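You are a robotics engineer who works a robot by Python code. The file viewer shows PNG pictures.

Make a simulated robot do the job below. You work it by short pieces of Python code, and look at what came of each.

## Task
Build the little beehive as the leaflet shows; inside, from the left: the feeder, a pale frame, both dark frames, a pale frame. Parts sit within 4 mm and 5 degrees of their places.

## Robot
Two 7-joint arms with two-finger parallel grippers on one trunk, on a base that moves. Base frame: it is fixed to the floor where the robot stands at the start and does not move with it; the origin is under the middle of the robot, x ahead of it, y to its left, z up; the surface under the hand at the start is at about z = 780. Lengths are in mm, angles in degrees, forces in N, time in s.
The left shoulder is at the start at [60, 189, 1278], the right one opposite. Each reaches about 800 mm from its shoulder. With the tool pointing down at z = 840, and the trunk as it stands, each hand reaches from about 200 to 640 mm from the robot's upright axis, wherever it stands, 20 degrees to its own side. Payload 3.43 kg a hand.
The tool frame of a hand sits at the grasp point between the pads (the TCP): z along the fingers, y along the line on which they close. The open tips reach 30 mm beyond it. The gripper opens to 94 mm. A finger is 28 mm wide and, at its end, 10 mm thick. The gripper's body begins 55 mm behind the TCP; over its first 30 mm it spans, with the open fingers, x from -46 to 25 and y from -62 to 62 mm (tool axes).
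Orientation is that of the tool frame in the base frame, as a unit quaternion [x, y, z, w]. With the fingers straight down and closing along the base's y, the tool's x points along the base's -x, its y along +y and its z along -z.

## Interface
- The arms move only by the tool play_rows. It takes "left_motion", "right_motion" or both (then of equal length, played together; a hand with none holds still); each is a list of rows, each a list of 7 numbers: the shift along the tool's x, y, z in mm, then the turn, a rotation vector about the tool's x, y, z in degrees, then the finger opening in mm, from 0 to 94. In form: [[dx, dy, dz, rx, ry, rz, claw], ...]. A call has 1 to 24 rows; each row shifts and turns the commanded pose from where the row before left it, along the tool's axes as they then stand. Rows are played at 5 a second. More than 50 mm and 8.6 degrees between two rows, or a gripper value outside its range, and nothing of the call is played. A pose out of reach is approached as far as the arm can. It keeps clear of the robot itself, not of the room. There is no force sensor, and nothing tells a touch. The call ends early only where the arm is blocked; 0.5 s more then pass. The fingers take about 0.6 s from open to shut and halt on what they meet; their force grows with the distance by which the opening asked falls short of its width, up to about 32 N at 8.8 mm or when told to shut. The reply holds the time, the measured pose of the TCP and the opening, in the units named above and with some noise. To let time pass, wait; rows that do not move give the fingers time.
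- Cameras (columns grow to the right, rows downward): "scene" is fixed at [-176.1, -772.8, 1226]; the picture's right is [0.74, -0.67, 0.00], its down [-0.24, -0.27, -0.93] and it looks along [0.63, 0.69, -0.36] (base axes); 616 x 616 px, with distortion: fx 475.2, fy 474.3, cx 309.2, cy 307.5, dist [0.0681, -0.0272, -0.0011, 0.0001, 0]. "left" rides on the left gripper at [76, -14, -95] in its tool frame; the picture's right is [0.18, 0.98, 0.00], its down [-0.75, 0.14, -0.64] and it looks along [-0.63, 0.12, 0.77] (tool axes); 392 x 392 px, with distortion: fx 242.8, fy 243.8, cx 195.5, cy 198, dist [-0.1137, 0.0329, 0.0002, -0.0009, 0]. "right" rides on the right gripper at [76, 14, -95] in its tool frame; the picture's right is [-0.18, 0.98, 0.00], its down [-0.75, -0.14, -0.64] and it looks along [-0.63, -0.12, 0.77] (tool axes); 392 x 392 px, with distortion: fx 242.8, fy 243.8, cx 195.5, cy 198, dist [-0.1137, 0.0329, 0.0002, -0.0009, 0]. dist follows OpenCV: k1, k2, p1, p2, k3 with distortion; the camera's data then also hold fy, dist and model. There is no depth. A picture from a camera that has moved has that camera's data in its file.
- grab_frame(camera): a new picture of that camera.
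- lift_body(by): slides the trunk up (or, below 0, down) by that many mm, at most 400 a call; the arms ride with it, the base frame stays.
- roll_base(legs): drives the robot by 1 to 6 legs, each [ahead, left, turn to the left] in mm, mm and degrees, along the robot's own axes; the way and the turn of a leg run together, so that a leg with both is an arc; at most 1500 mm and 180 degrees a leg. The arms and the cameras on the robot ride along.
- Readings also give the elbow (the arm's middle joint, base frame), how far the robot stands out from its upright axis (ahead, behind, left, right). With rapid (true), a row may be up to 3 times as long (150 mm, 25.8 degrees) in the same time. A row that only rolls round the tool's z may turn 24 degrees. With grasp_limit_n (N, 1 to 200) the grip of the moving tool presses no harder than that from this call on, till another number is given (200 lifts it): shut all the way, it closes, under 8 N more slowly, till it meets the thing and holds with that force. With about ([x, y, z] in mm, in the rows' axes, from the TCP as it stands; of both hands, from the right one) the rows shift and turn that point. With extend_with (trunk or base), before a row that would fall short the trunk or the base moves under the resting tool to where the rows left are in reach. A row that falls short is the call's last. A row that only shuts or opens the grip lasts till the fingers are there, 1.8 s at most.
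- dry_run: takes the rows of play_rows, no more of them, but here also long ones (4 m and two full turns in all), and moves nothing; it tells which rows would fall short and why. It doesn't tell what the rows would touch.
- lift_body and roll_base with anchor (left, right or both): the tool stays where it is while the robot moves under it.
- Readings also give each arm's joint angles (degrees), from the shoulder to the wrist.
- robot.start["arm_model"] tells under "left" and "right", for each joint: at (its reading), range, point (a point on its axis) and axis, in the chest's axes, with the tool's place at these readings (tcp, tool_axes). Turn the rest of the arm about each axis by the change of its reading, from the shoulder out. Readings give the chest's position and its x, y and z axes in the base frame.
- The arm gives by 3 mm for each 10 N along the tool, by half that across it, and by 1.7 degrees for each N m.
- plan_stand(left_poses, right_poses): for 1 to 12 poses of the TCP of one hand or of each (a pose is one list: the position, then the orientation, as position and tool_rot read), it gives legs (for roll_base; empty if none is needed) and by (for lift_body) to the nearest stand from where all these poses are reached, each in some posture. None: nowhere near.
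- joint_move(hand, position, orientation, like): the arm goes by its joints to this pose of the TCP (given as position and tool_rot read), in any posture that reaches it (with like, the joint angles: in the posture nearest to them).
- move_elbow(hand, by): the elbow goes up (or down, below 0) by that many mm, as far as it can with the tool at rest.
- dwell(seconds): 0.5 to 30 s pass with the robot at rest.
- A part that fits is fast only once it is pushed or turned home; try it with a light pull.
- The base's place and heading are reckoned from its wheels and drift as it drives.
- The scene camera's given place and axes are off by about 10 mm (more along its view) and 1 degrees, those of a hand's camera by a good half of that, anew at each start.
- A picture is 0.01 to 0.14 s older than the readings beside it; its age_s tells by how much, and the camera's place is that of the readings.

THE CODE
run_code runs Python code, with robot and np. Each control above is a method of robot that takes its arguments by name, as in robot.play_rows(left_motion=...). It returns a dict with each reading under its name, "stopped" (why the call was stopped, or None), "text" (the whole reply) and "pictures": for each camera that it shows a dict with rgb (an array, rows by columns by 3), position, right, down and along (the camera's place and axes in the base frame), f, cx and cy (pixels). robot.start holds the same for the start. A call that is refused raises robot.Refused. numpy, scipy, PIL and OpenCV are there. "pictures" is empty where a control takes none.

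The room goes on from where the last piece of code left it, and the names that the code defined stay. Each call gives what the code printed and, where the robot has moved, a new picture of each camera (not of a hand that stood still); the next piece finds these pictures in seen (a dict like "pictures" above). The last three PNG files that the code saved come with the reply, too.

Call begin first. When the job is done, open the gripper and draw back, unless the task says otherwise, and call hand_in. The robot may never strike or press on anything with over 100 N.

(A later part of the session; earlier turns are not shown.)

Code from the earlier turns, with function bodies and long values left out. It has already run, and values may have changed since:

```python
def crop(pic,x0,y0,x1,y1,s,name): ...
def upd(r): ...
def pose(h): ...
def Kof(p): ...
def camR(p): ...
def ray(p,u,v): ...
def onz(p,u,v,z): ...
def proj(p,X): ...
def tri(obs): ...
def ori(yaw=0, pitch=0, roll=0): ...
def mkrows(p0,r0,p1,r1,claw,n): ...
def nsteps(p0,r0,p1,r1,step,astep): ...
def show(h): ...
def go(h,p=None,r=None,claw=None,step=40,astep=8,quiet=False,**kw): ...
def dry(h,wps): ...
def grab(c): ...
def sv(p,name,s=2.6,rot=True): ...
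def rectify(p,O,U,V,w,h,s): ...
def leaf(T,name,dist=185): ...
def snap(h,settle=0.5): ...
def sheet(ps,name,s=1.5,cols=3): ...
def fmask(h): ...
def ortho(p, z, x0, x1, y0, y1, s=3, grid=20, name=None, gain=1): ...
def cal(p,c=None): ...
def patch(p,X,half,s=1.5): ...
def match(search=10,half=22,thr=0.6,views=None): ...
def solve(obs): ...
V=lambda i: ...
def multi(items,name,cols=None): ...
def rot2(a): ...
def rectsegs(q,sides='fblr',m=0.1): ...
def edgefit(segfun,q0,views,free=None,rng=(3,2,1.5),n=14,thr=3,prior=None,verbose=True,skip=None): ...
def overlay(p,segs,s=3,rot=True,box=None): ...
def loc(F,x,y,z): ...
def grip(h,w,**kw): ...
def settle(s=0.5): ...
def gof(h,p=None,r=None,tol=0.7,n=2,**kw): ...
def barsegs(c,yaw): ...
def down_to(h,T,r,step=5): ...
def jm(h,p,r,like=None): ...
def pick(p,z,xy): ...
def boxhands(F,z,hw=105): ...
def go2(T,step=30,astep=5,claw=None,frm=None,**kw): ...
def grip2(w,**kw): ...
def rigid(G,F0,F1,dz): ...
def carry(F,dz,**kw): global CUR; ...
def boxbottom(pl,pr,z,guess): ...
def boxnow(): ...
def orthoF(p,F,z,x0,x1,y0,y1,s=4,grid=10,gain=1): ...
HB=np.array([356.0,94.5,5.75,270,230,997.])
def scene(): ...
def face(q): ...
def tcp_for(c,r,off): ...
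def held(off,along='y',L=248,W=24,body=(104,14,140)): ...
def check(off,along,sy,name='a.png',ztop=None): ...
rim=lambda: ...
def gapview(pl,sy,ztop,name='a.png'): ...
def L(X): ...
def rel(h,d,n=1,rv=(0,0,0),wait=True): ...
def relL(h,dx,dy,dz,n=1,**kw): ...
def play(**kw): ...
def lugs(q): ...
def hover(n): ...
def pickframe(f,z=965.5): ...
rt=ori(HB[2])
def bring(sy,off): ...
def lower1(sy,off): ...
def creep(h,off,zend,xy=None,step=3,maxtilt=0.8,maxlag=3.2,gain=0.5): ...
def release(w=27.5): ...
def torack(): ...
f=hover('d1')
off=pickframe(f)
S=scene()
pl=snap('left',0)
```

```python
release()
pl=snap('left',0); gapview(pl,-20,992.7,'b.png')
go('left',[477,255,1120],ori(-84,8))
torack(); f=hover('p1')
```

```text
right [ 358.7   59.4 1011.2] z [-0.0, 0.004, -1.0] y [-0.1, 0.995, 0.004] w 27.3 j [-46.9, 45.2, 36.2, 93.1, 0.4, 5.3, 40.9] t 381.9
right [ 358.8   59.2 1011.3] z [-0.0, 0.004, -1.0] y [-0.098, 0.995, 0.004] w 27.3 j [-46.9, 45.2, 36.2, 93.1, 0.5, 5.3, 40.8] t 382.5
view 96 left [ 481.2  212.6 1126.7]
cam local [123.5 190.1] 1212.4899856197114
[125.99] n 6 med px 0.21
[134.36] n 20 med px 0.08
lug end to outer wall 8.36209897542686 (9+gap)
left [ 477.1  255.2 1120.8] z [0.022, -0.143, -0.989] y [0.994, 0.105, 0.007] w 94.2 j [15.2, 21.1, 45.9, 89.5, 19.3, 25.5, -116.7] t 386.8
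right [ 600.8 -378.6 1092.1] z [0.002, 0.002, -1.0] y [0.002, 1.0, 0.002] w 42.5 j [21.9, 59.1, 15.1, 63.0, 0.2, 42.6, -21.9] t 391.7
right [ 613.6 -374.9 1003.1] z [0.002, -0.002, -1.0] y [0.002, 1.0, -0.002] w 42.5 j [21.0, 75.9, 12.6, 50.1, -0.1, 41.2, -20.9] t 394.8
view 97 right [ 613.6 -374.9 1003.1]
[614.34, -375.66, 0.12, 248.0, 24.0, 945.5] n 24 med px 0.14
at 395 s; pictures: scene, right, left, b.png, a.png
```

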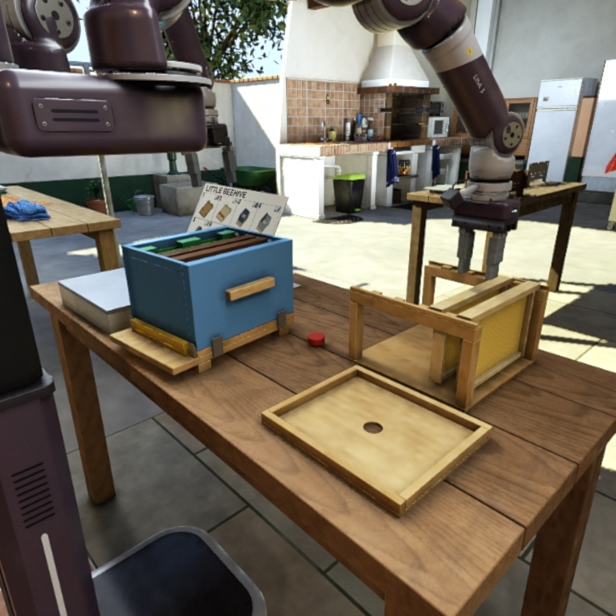

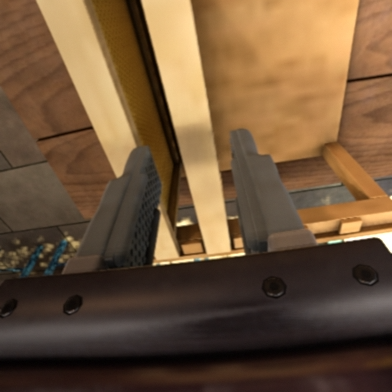

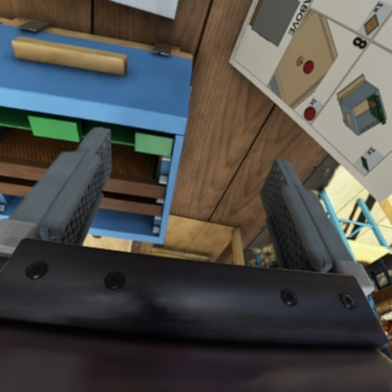

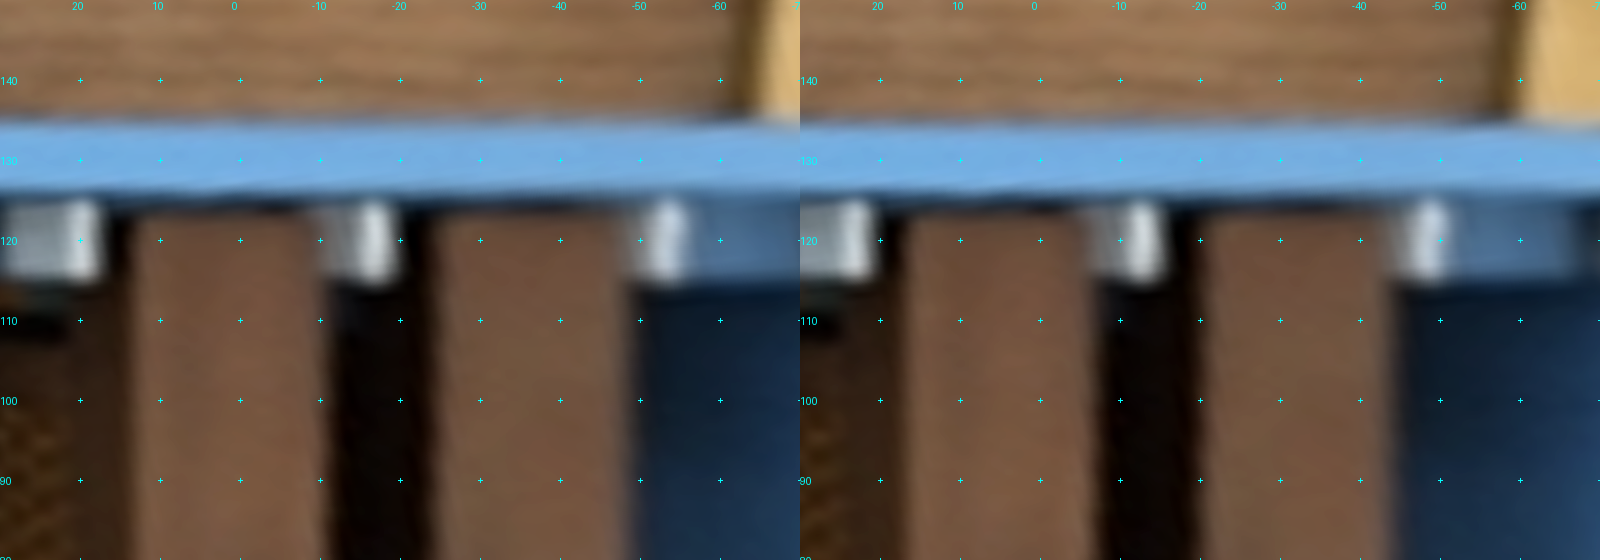

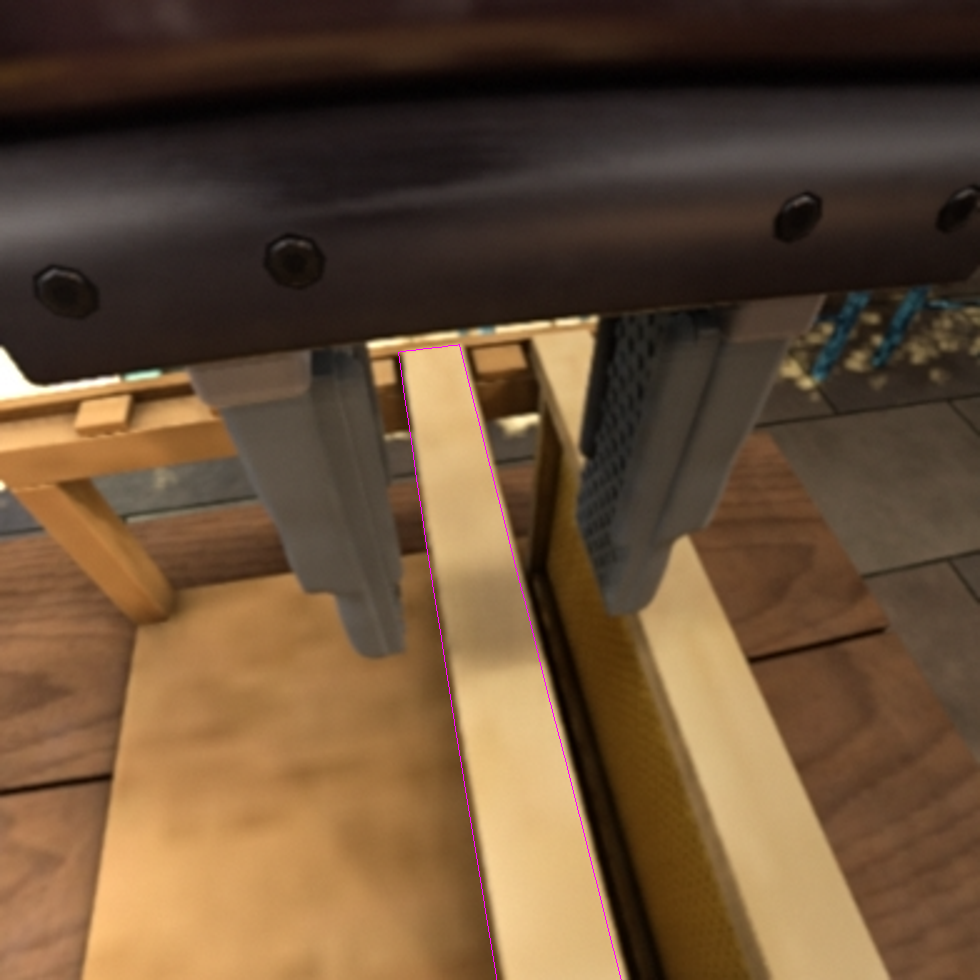

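```python
dry('right',[([614,-375.6,966],ori()),([614,-375.6,1135],ori()),([540,-220,1187],ori()),(loc(HB,0,37,1186),rt)]+[(loc(HB,-2,37,z),rt) for z in range(1170,1000,-15)])
off=pickframe(f,966.5); bring(37.3,off)
S=scene(); pl=snap('left',0)
multi([overlay(cal(pl),held(off,'x',body=(108,12,144))+rim(),2),overlay(S,held(off,'x',body=(108,12,144)),4,rot=False,box=(110,130,306,326))],'a.png')
```

```text
every row is in reach
right [ 616.3 -376.5  966.2] z [-0.004, -0.0, -1.0] y [-0.004, 1.0, 0.0] w 42.5 j [21.0, 84.5, 10.0, 43.0, -0.1, 42.5, -21.2] t 398.5
right [ 616.5 -376.9  966.1] z [0.0, -0.004, -1.0] y [-0.002, 1.0, -0.004] w 23.4 j [21.0, 84.3, 10.2, 43.3, -0.3, 42.0, -21.0] t 399.3
view 98 right [ 616.4 -376.7  966.1]
right [ 618.7 -374.2 1135.7] z [-0.006, -0.0, -1.0] y [-0.002, 1.0, 0.0] w 23.4 j [20.7, 57.5, 12.1, 60.2, 0.0, 50.5, -20.9] t 404.0
off [ 2.4  0.  19.6]
right [ 356.   131.8 1185.5] z [-0.004, -0.004, -1.0] y [-0.102, 0.995, -0.004] w 23.4 j [-54.6, 25.3, 25.9, 95.0, -0.1, 33.9, 48.8] t 413.7
view 99 left [ 476.7  254.3 1121.6]
at 414 s; pictures: scene, right, a.png
```

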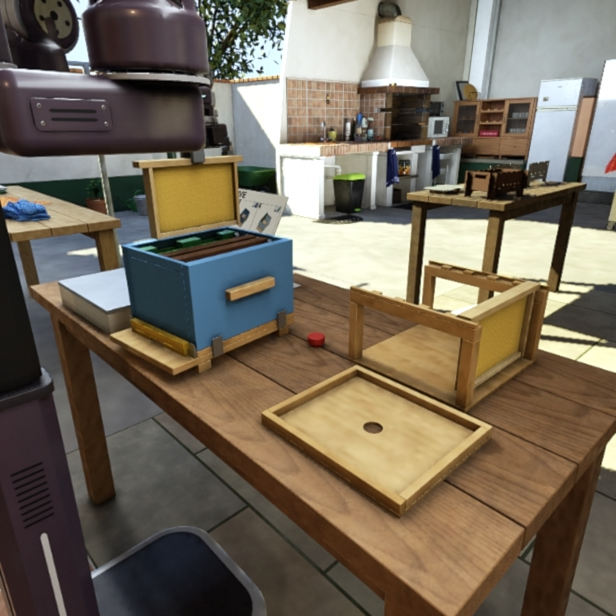

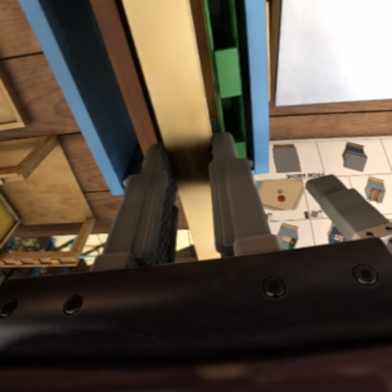

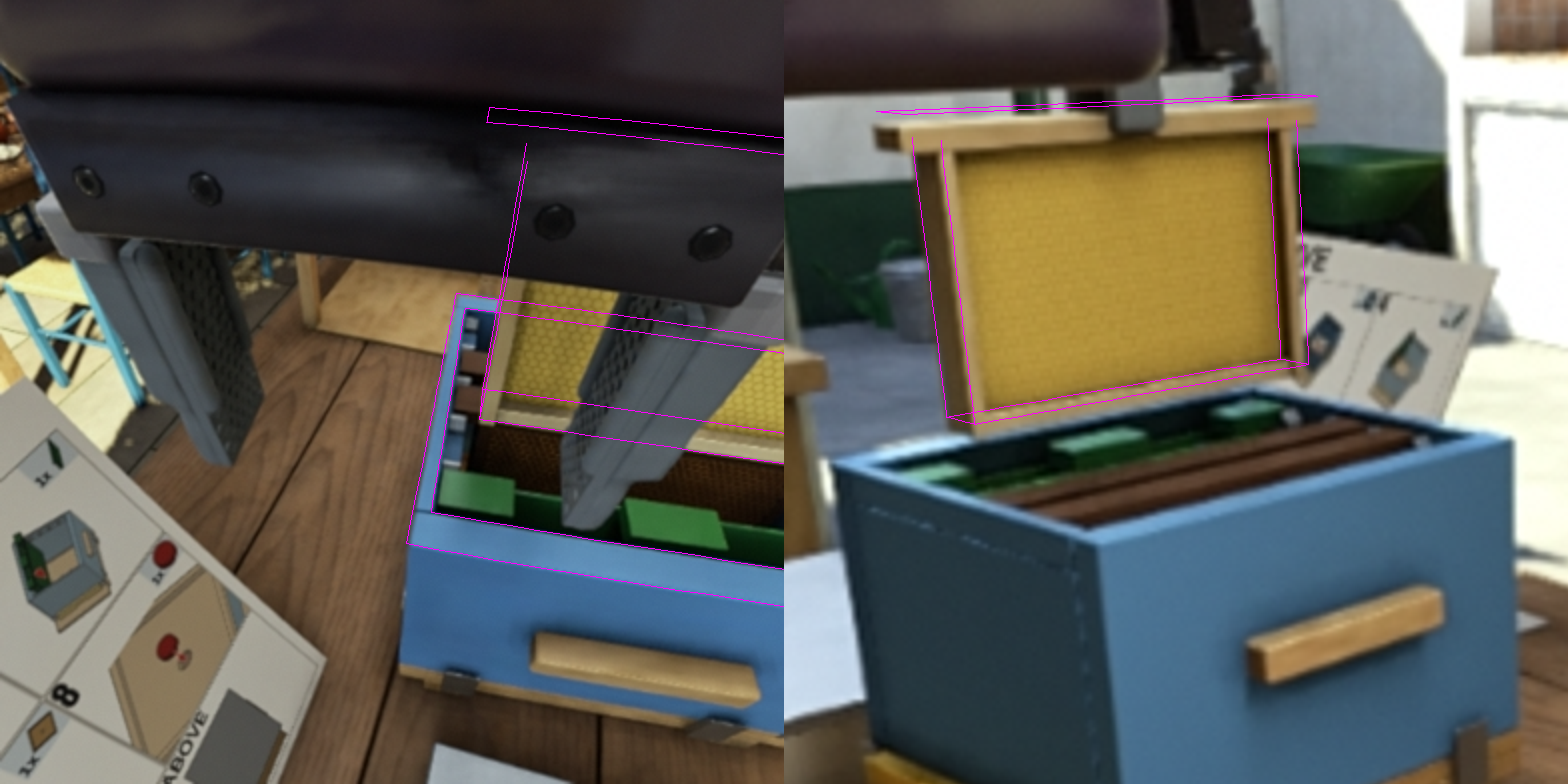

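```python
pr=snap('right',0)
for name,p,sd in(('L90',V(90),'blr'),('L95',V(95),'blr'),('L96',V(96),'blr'),('L99',cal(pl),'blr'),('R',cal(pr),'blr')):
    print(name,end=' '); edgefit(lambda q:rectsegs(q,sd),HB,[p],free=[0,1,2],rng=(3,1.5),n=24)
def scenefit(S,q0=None): 
    return edgefit(lambda q:rectsegs(q,'fblr')+[(loc(q,sx*135,sy*115,985),loc(q,sx*135,sy*115,850)) for sx,sy in((-1,1),(-1,-1),(1,-1))],HB if q0 is None else q0,[S],free=[0,1,2],rng=(2.5,1.5))
scenefit(S)
```

```text
view 100 right [ 356.   131.8 1185.5]
L90 [355.62, 92.88, 5.76, 270.0, 230.0, 997.0] n 48 med px 0.07
L95 [356.43, 92.13, 5.71, 270.0, 230.0, 997.0] n 48 med px 0.12
L96 [355.79, 94.04, 5.73, 270.0, 230.0, 997.0] n 49 med px 0.09
L99 [355.1, 95.0, 5.85, 270.0, 230.0, 997.0] n 48 med px 0.1
R [353.25, 95.72, 5.29, 270.0, 230.0, 997.0] n 45 med px 0.34
[357.62, 101.2, 5.06, 270.0, 230.0, 997.0] n 57 med px 0.27
at 414 s; pictures: none, as the robot has not moved
```

```python
HB[0]-=0.6; HB[1]+=1.8
lower1(37,off)
pl=snap('left',0); pr=snap('right',0); gapview(pl,37,pose('right')[0][2]-off[2])
orthoF(cal(pr),HB,992.7,-80,60,-30,110,6,10,1.3).save('b.png')
print(L(cal(pr)['position']))
```

```text
right [ 353.9  132.2 1035.5] z [0.0, -0.002, -1.0] y [-0.102, 0.995, -0.002] w 23.4 j [-54.9, 46.1, 32.5, 83.8, -0.3, 17.5, 49.3] t 419.8
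held centre local [-0.7 35.9] z 1015.9004502192054
view 101 left [ 476.7  254.3 1121.5]
view 102 right [ 353.9  132.2 1035.5]
cam local [121.9 232.5] 1206.5193396448292
[124.71] n 6 med px 0.04
[134.1] n 20 med px 0.14
lug end to outer wall 9.387387808103128 (9+gap)
[ -67.7   51.7 1124.7]
at 420 s; pictures: scene, right, a.png, b.png
```

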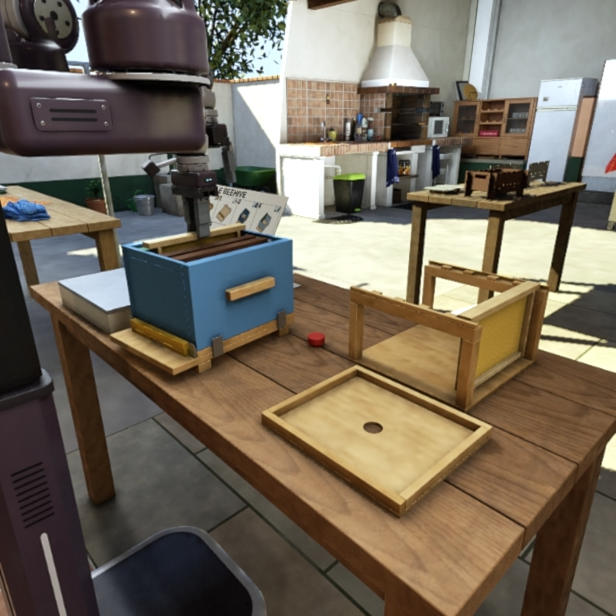

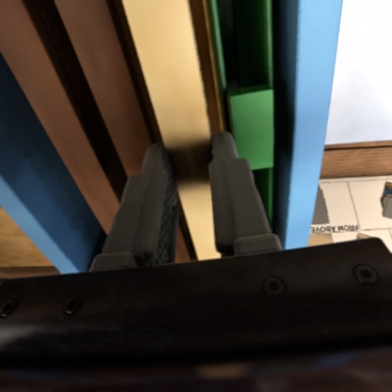

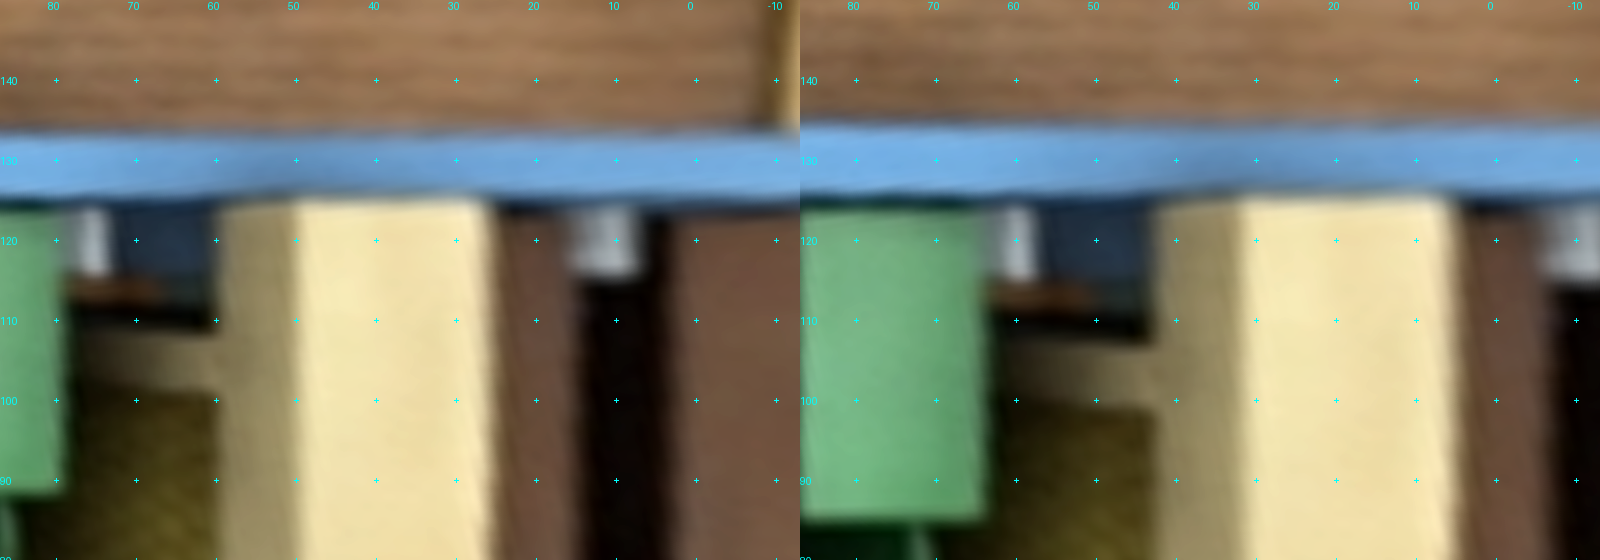

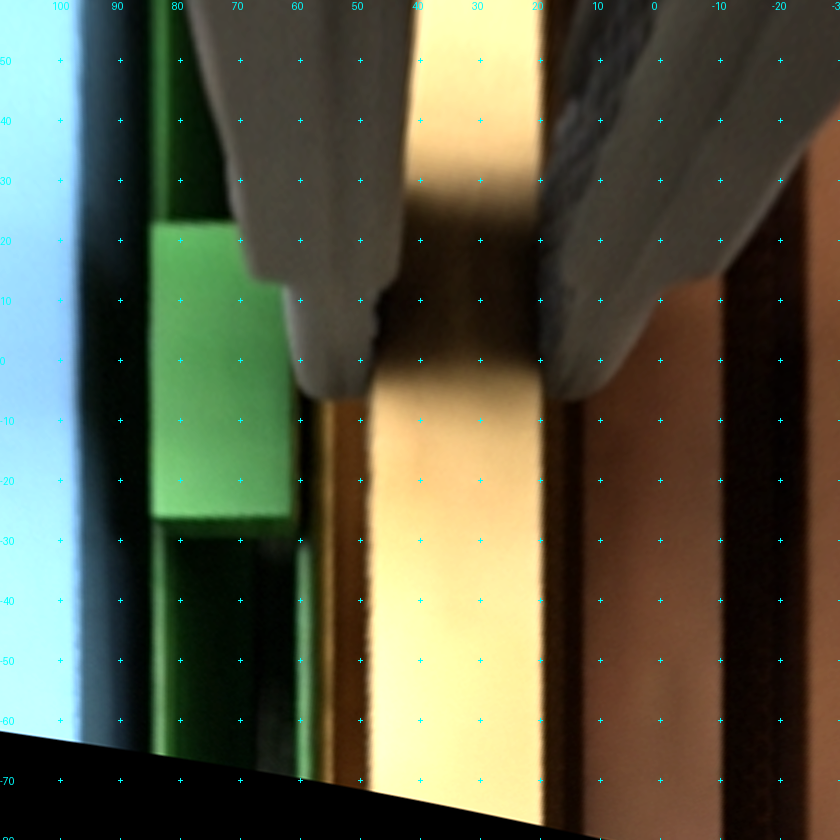

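```python
relL('right',-1.5,0.2,0); check(off,'x',0)
ok=creep('right',off,993,(-2.3,36.1),gain=0.35)
pl=snap('left',0); gapview(pl,37,pose('right')[0][2]-off[2])
```

```text
held centre local [-2.5 36.8] z 1017.9004502192054
   cmd z 1014.9 at [  -3.1   38.  1012. ] tilt [0. 0. 0.]
   cmd z 1011.9 at [  -2.    34.8 1008.9] tilt [0. 0. 0.]
   cmd z 1008.9 at [  -1.1   37.5 1006.9] tilt [0. 0. 0.]
   cmd z 1005.9 at [  -2.2   35.5 1003.2] tilt [0. 0. 0.]
   cmd z 1002.9 at [  -3.1   36.2 1000.6] tilt [0. 0. 0.]
   cmd z 999.9 at [ -2.4  35.9 997.3] tilt [ 0.2 -0.4 -0.2]
   cmd z 996.9 at [ -3.3  35.6 994.3] tilt [ 0.2 -0.5 -0.2]
   cmd z 993.9 at [ -2.1  35.1 992.3] tilt [-0.  -0.2 -0.1]
   cmd z 993.0 at [ -2.   35.2 992.2] tilt [-0.1 -0.2 -0.1]
view 103 left [ 476.4  254.2 1121.5]
cam local [121.6 232.4] 1206.4195384475568
[123.82] n 6 med px 0.04
[134.07] n 20 med px 0.08
lug end to outer wall 10.25829939186633 (9+gap)
at 430 s; pictures: scene, right, a.png
```

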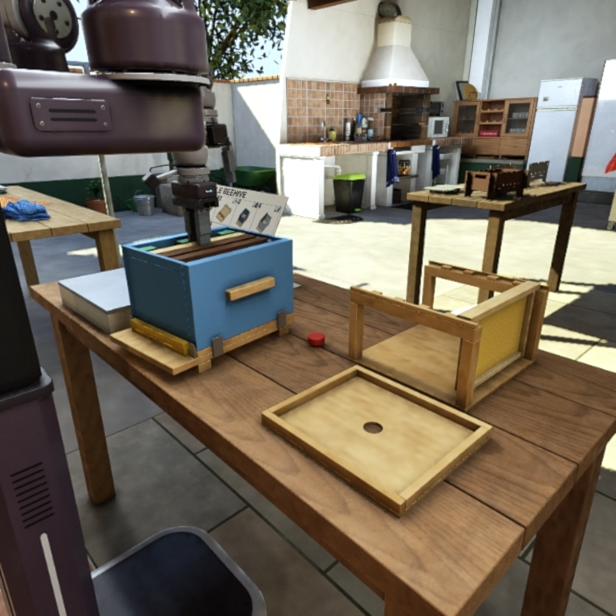

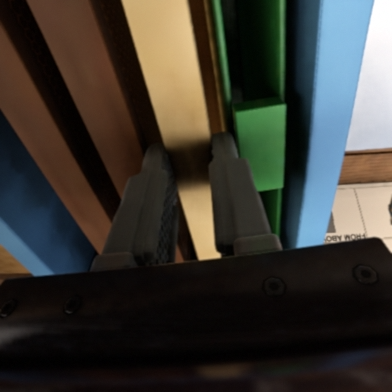

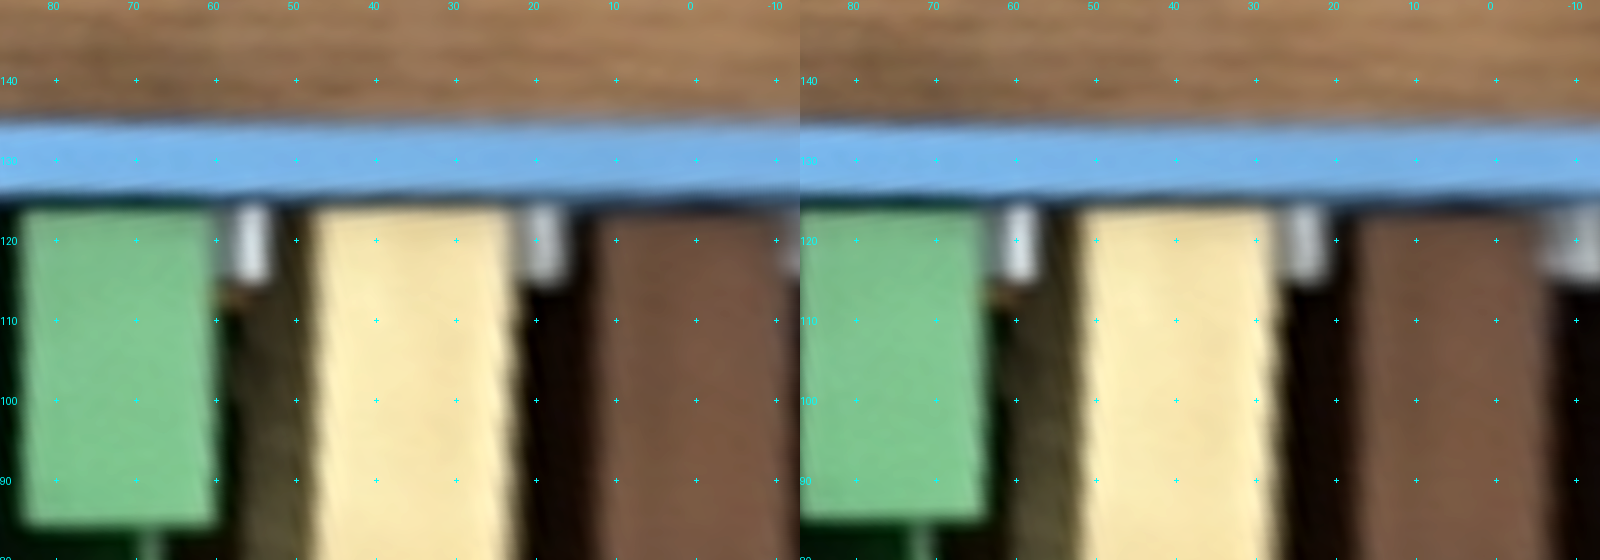

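```python
release(26.8)
go('right',loc(HB,10,-70,1150),ori(5.75,-14),claw=94); pa=snap('right')
go('right',loc(HB,0,-30,1140),ori(95.75,-12)); pb=snap('right')
for p in(pa,pb): edgefit(rectsegs,HB,[cal(p)],free=[0,1,2],rng=(3,1.5),n=24)
multi([orthoF(cal(p),HB,993,-145,145,-125,125,3,20,1.2) for p in(pa,pb)],'a.png')
for y in (73,36,0,-37):
    edgefit(lambda q:rectsegs([*loc(HB,0,q[0],0)[:2],HB[2]+q[1],248,24,q[2]],'lr'),[y,0,993],[cal(pa),cal(pb)],rng=(2.5,1.5),n=20)
edgefit(lambda q:[(loc(HB,-100,q[0],997),loc(HB,100,q[0],997))],[-95],[cal(pa)],rng=(2.5,1.5),n=20)
```

```text
right [ 351.8  132.4 1010.5] z [0.002, -0.004, -1.0] y [-0.1, 0.995, -0.004] w 26.9 j [-55.1, 50.4, 33.0, 81.0, -1.2, 15.6, 50.7] t 430.8
right [ 351.9  132.8 1010.5] z [0.004, -0.004, -1.0] y [-0.1, 0.995, -0.004] w 26.9 j [-55.2, 50.4, 33.0, 80.9, -1.3, 15.6, 50.8] t 431.3
right [ 370.7   29.3 1149.2] z [-0.242, -0.02, -0.97] y [-0.098, 0.995, 0.004] w 94.0 j [-37.2, 26.4, 30.7, 98.2, 12.3, 37.1, 20.8] t 436.2
view 104 right [ 370.8   29.1 1149.2]
right [ 359.4   64.2 1138.8] z [0.024, -0.199, -0.98] y [-0.995, -0.104, -0.004] w 94.0 j [-52.3, 27.8, 31.4, 96.7, -14.9, 33.3, -30.6] t 439.6
view 105 right [ 359.6   63.7 1139. ]
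[356.25, 95.66, 5.9, 270.0, 230.0, 997.0] n 54 med px 0.27
[354.03, 97.24, 5.77, 270.0, 230.0, 997.0] n 69 med px 0.32
[73.72, 0.38, 992.85] n 39 med px 0.37
[34.3, 0.02, 996.64] n 47 med px 0.1
[-1.74, 0.1, 995.0] n 61 med px 0.17
[-37.61, 0.06, 995.49] n 75 med px 0.4
[-95.79] n 20 med px 0.07
at 440 s; pictures: scene, right, a.png
```

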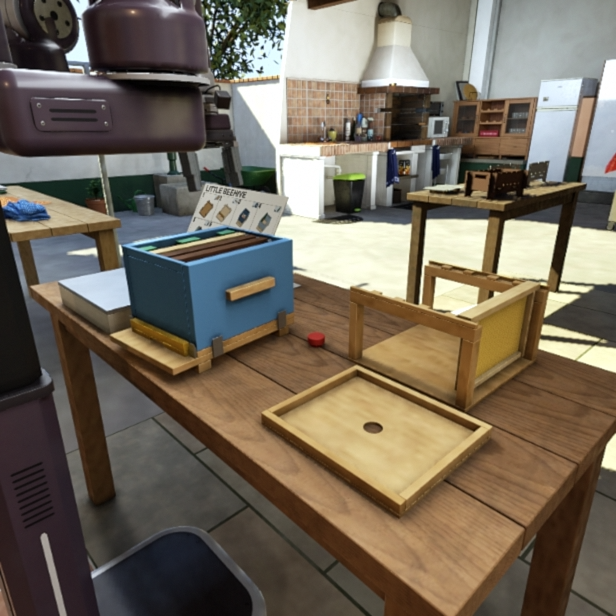

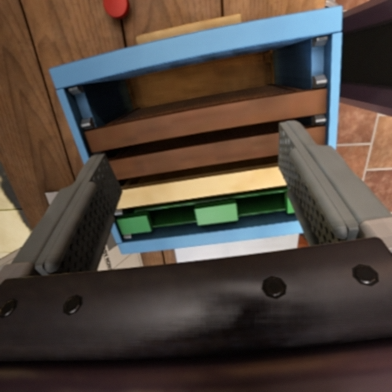

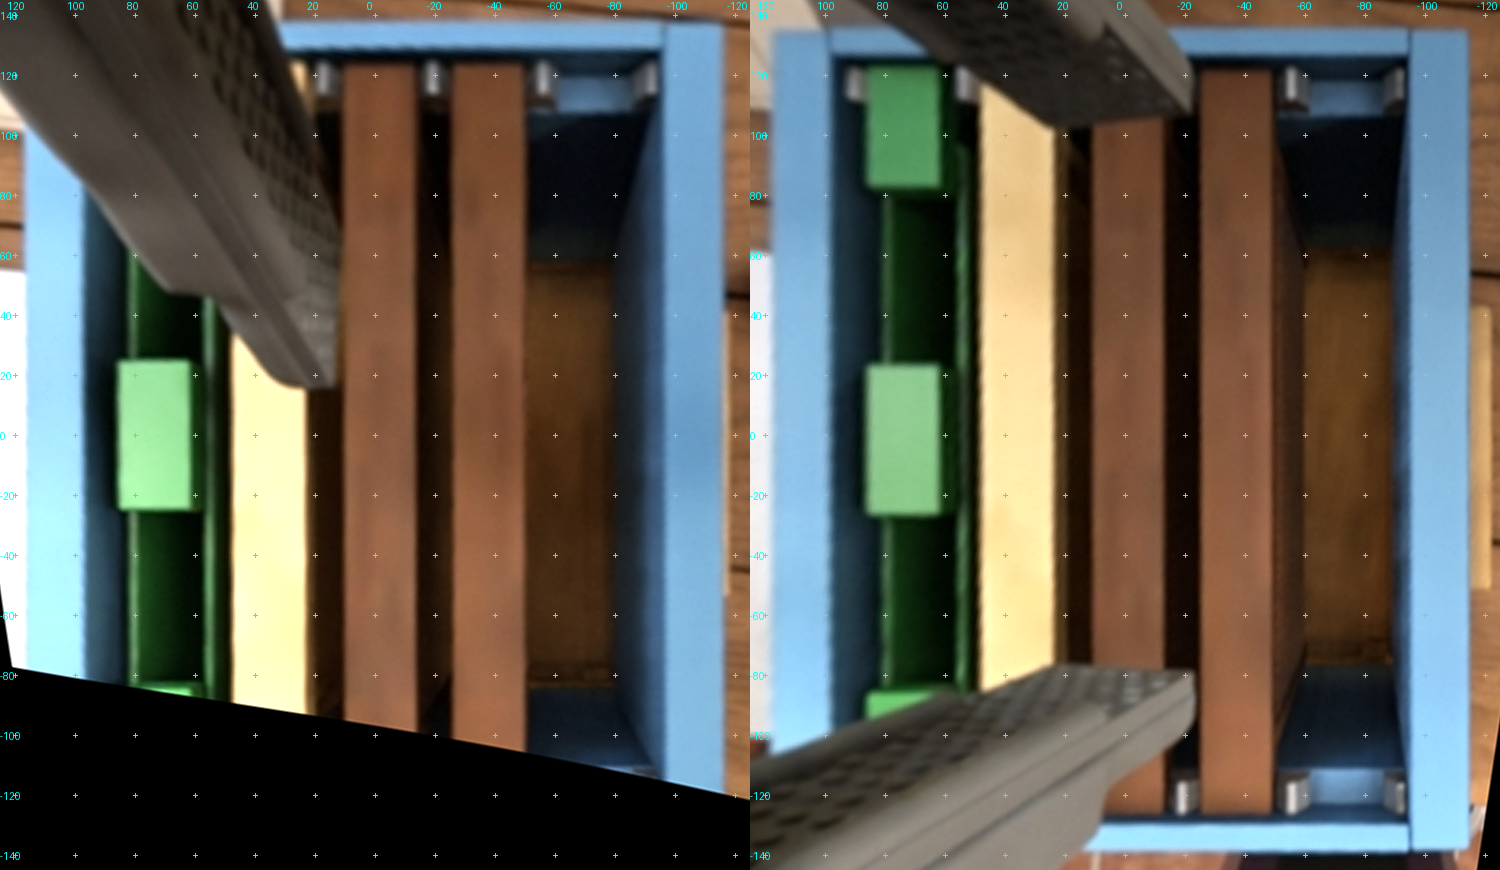

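```python
HB[:3]=[355.4,96.0,5.8]
go('right',[430,-20,1130],ori(45),quiet=True); go('right',[520,-150,1110],ori(0),quiet=True)
f=hover('p2')
dry('right',[([614,-426.5,970],ori()),([614,-426.5,1080],ori()),([614,-426.5,1135],ori()),([540,-220,1187],ori())])
```

```text
right [ 600.5 -428.2 1093.1] z [0.002, 0.0, -1.0] y [0.0, 1.0, 0.0] w 42.5 j [26.9, 62.2, 14.9, 54.9, 0.1, 47.8, -27.0] t 446.9
right [ 613.2 -426.4 1002.4] z [0.002, 0.0, -1.0] y [0.0, 1.0, 0.0] w 42.5 j [26.1, 81.2, 10.3, 40.5, 0.2, 47.8, -26.3] t 450.6
view 106 right [ 613.2 -426.4 1002.4]
[614.31, -425.44, 0.16, 248.0, 24.0, 945.5] n 24 med px 0.11
every row is in reach
at 451 s; pictures: scene, right, a.png
```

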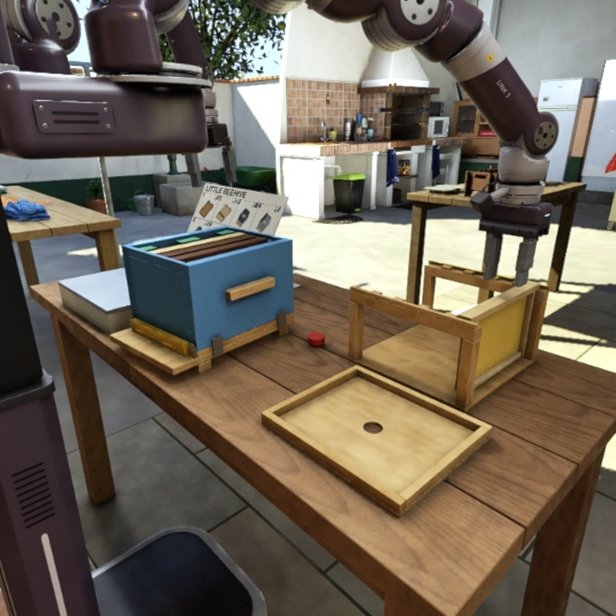

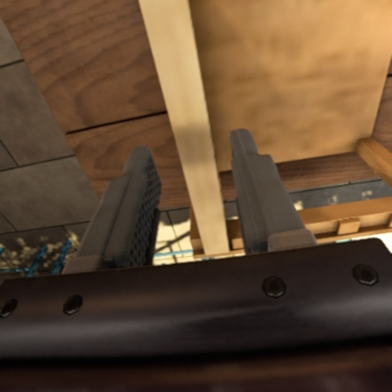

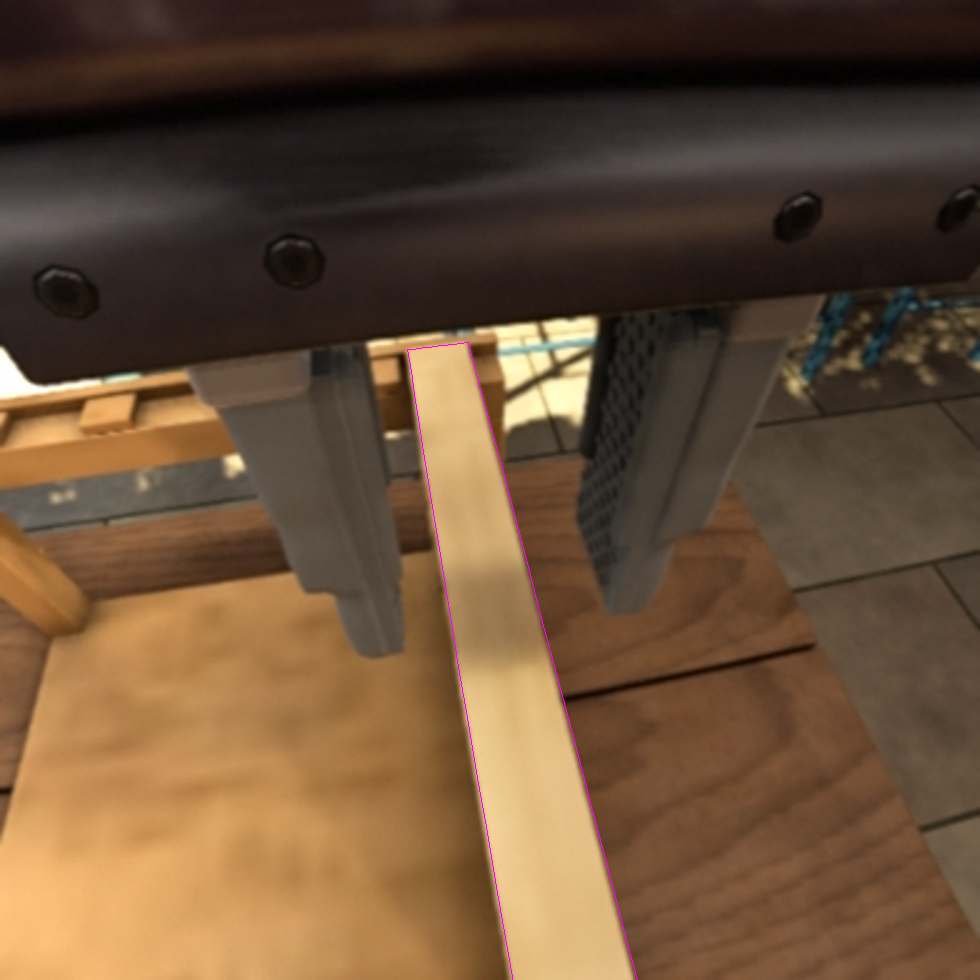

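```python
g=np.array([614.0,-425.7,969.5]); r=ori(0.1)
gof('right',g,r,step=8,n=2)
grip('right',0); settle(); pg,rg=pose('right'); snap('right',0)
go('right',pg+[0,0,25],r,step=5); settle()
off=rg.inv().apply(np.array([614.0,pg[1],946.3])-pg); off[1]=0; print('off',off)
crop(grab('scene'),450,220,560,330,9,'a.png')
```

```text
right [ 614.2 -426.2  968.6] z [0.002, -0.002, -1.0] y [-0.006, 1.0, -0.002] w 42.5 j [25.9, 89.7, 7.2, 34.1, 0.0, 48.8, -26.2] t 454.9
right [ 613.8 -424.9  969.5] z [0.002, 0.0, -1.0] y [-0.006, 1.0, -0.0] w 23.1 j [26.0, 89.3, 7.4, 34.4, 0.1, 48.6, -26.3] t 455.8
view 107 right [ 613.9 -424.9  969.5]
right [ 612.2 -425.3  994.2] z [-0.002, 0.0, -1.0] y [0.004, 1.0, -0.0] w 23.1 j [25.9, 83.0, 10.0, 39.3, 0.0, 47.7, -25.7] t 457.6
off [-0.1  0.  23.2]
at 458 s; pictures: scene, right, a.png
```

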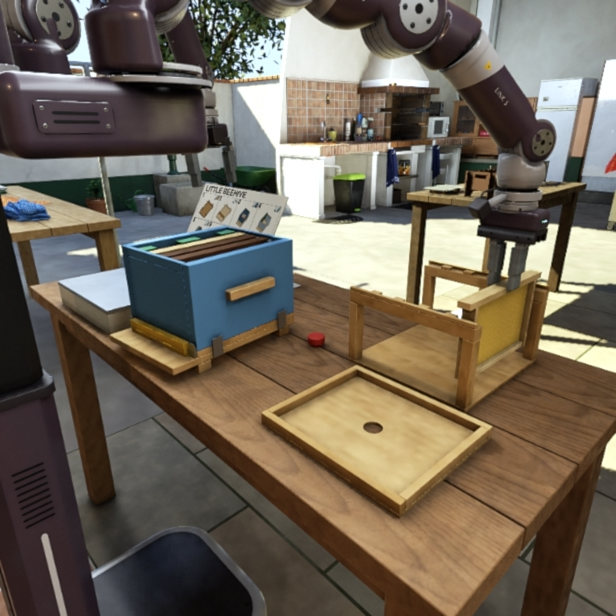

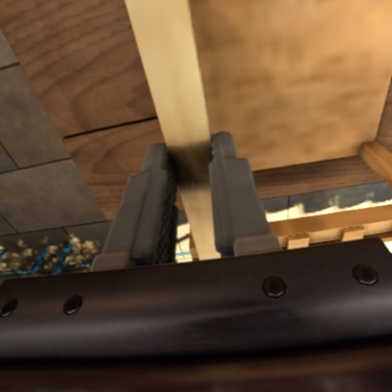

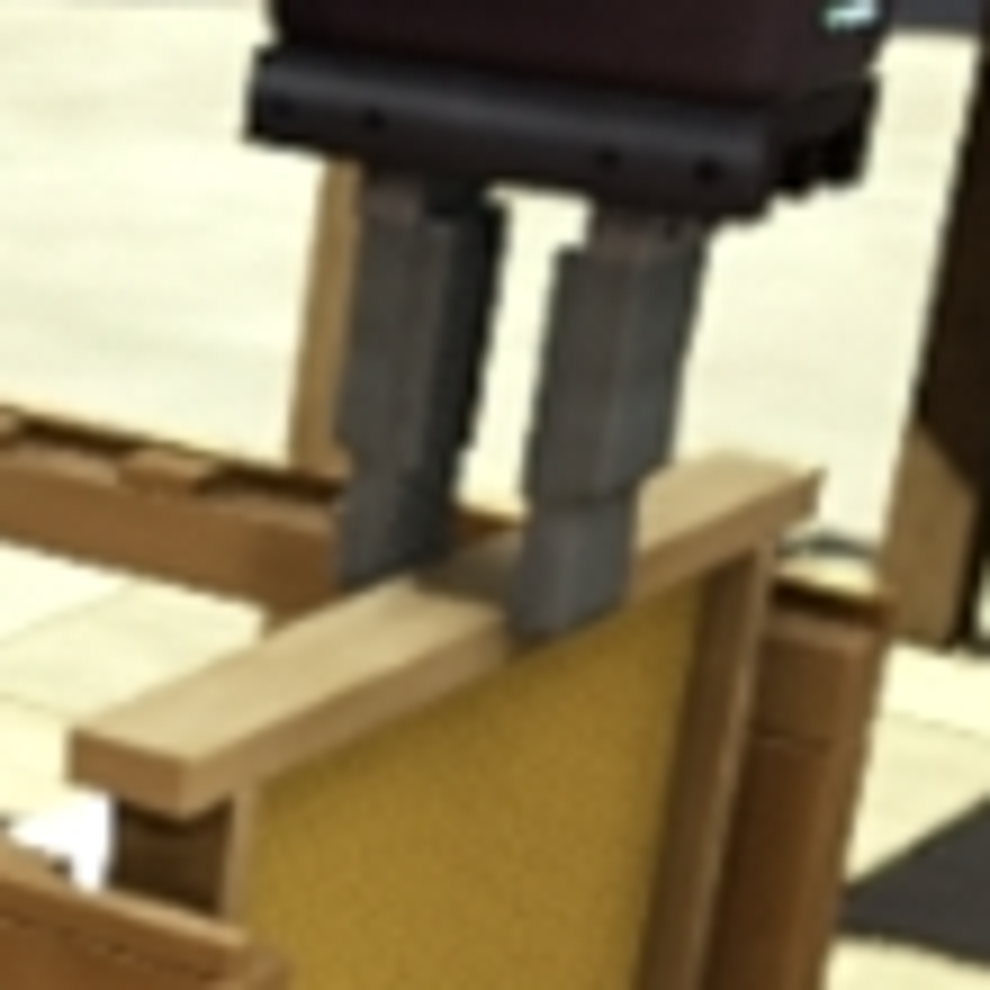

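```python
go('right',[pg[0],pg[1],1130],r,step=10)
go('right',[570,-340,1170],r,step=12,quiet=True)
go('right',[500,-180,1190],ori(2),step=15,quiet=True)
rt=ori(HB[2])
gof('right',tcp_for(loc(HB,-1,-72,1166),rt,off),rt,step=15,n=1)
go('left',[487,190,1125],ori(-84,8))
S=scene(); pl=snap('left')
multi([overlay(cal(pl),held(off,'x',body=(108,12,144))+rim(),2),overlay(S,held(off,'x',body=(108,12,144)),4,rot=False,box=(110,130,306,326))],'a.png')
```

```text
right [ 615.5 -425.5 1131.4] z [-0.002, -0.0, -1.0] y [-0.006, 1.0, 0.0] w 23.1 j [25.8, 60.9, 12.2, 53.0, -0.1, 53.9, -26.1] t 461.2
right [ 360.6   25.2 1188.1] z [0.004, -0.002, -1.0] y [-0.106, 0.994, -0.002] w 23.1 j [-42.5, 10.6, 34.4, 109.2, -0.6, 25.7, 37.1] t 473.6
left [ 487.2  188.6 1125.4] z [0.014, -0.133, -0.991] y [0.994, 0.106, -0.0] w 94.2 j [4.1, 20.6, 44.9, 90.3, 18.5, 24.9, -104.9] t 474.6
view 108 left [ 488.7  188.3 1124.2]
at 475 s; pictures: scene, right, left, a.png
```

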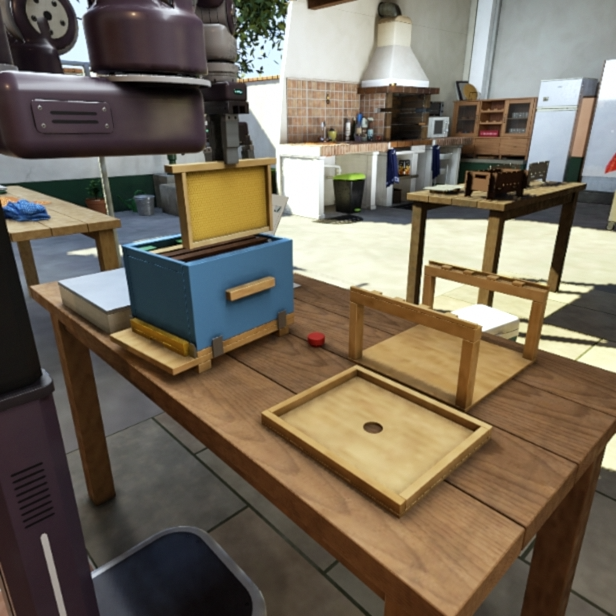

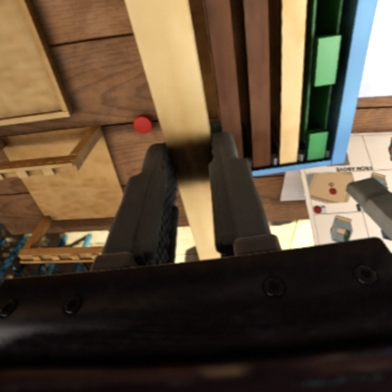

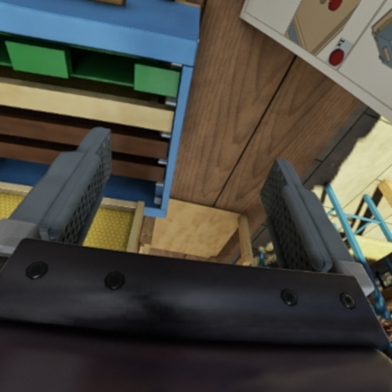

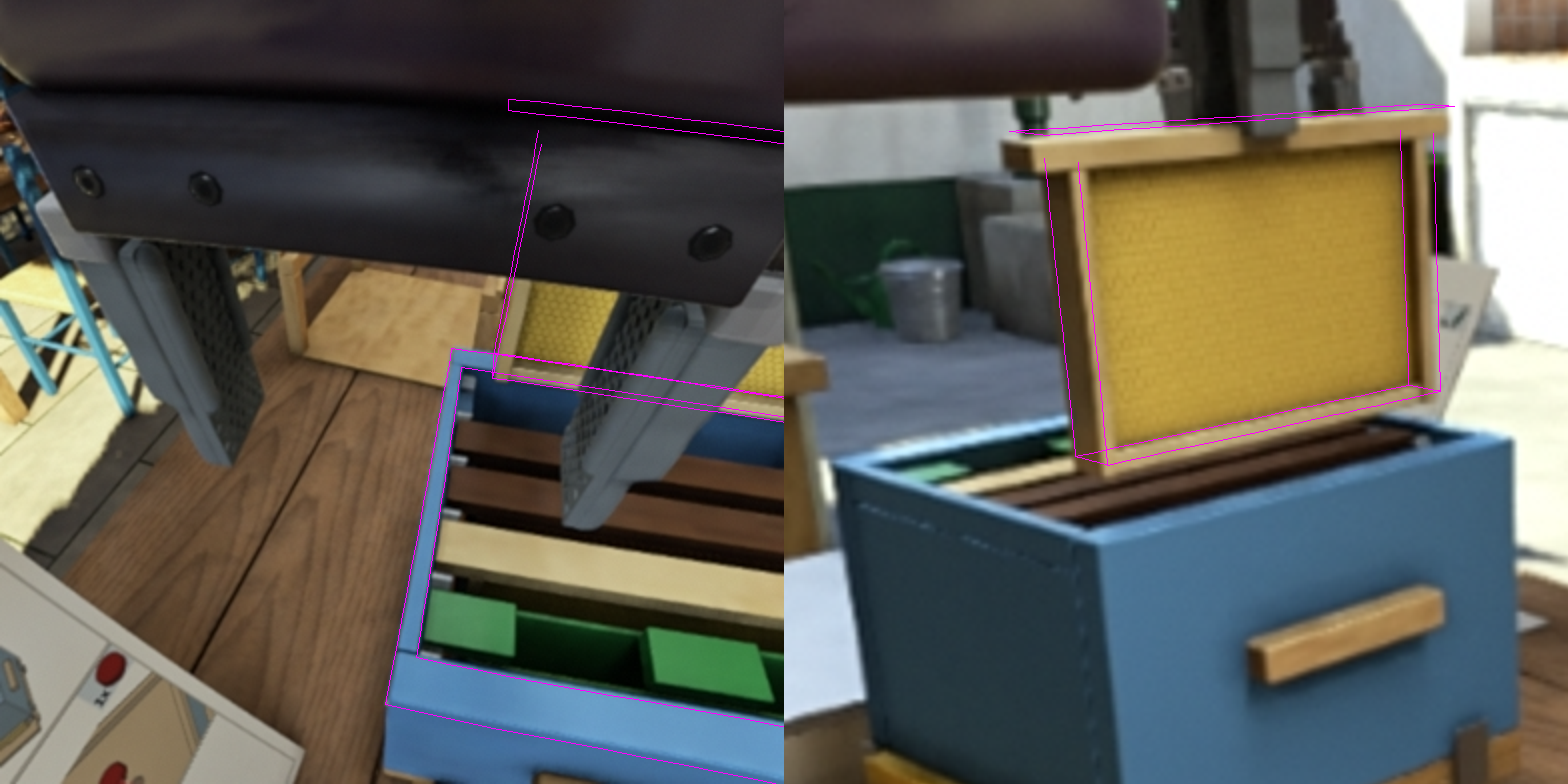

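```python
lower1(-72,off)
pl=snap('left',0); pr=snap('right',0); zt=pose('right')[0][2]-off[2]; gapview(pl,-72,zt)
multi([orthoF(cal(pr),HB,z,-80,40,-130,-20,6,10,1.2) for z in(zt,997)],'b.png')
print(L(cal(pr)['position']))
```

```text
right [ 363.9   24.1 1038.8] z [-0.002, -0.0, -1.0] y [-0.1, 0.995, 0.0] w 23.1 j [-42.1, 34.3, 43.7, 95.5, 0.4, 6.4, 35.8] t 481.4
held centre local [  1.2 -72.4] z 1015.5997857425627
view 109 left [ 488.3  188.6 1125.3]
view 110 right [ 363.9   24.1 1038.8]
cam local [127.1 164.5] 1211.1038850647121
[125.52] n 6 med px 0.07
[134.33] n 20 med px 0.08
lug end to outer wall 8.812831014783455 (9+gap)
[ -67.5  -57.6 1129.6]
at 481 s; pictures: scene, right, a.png, b.png
```

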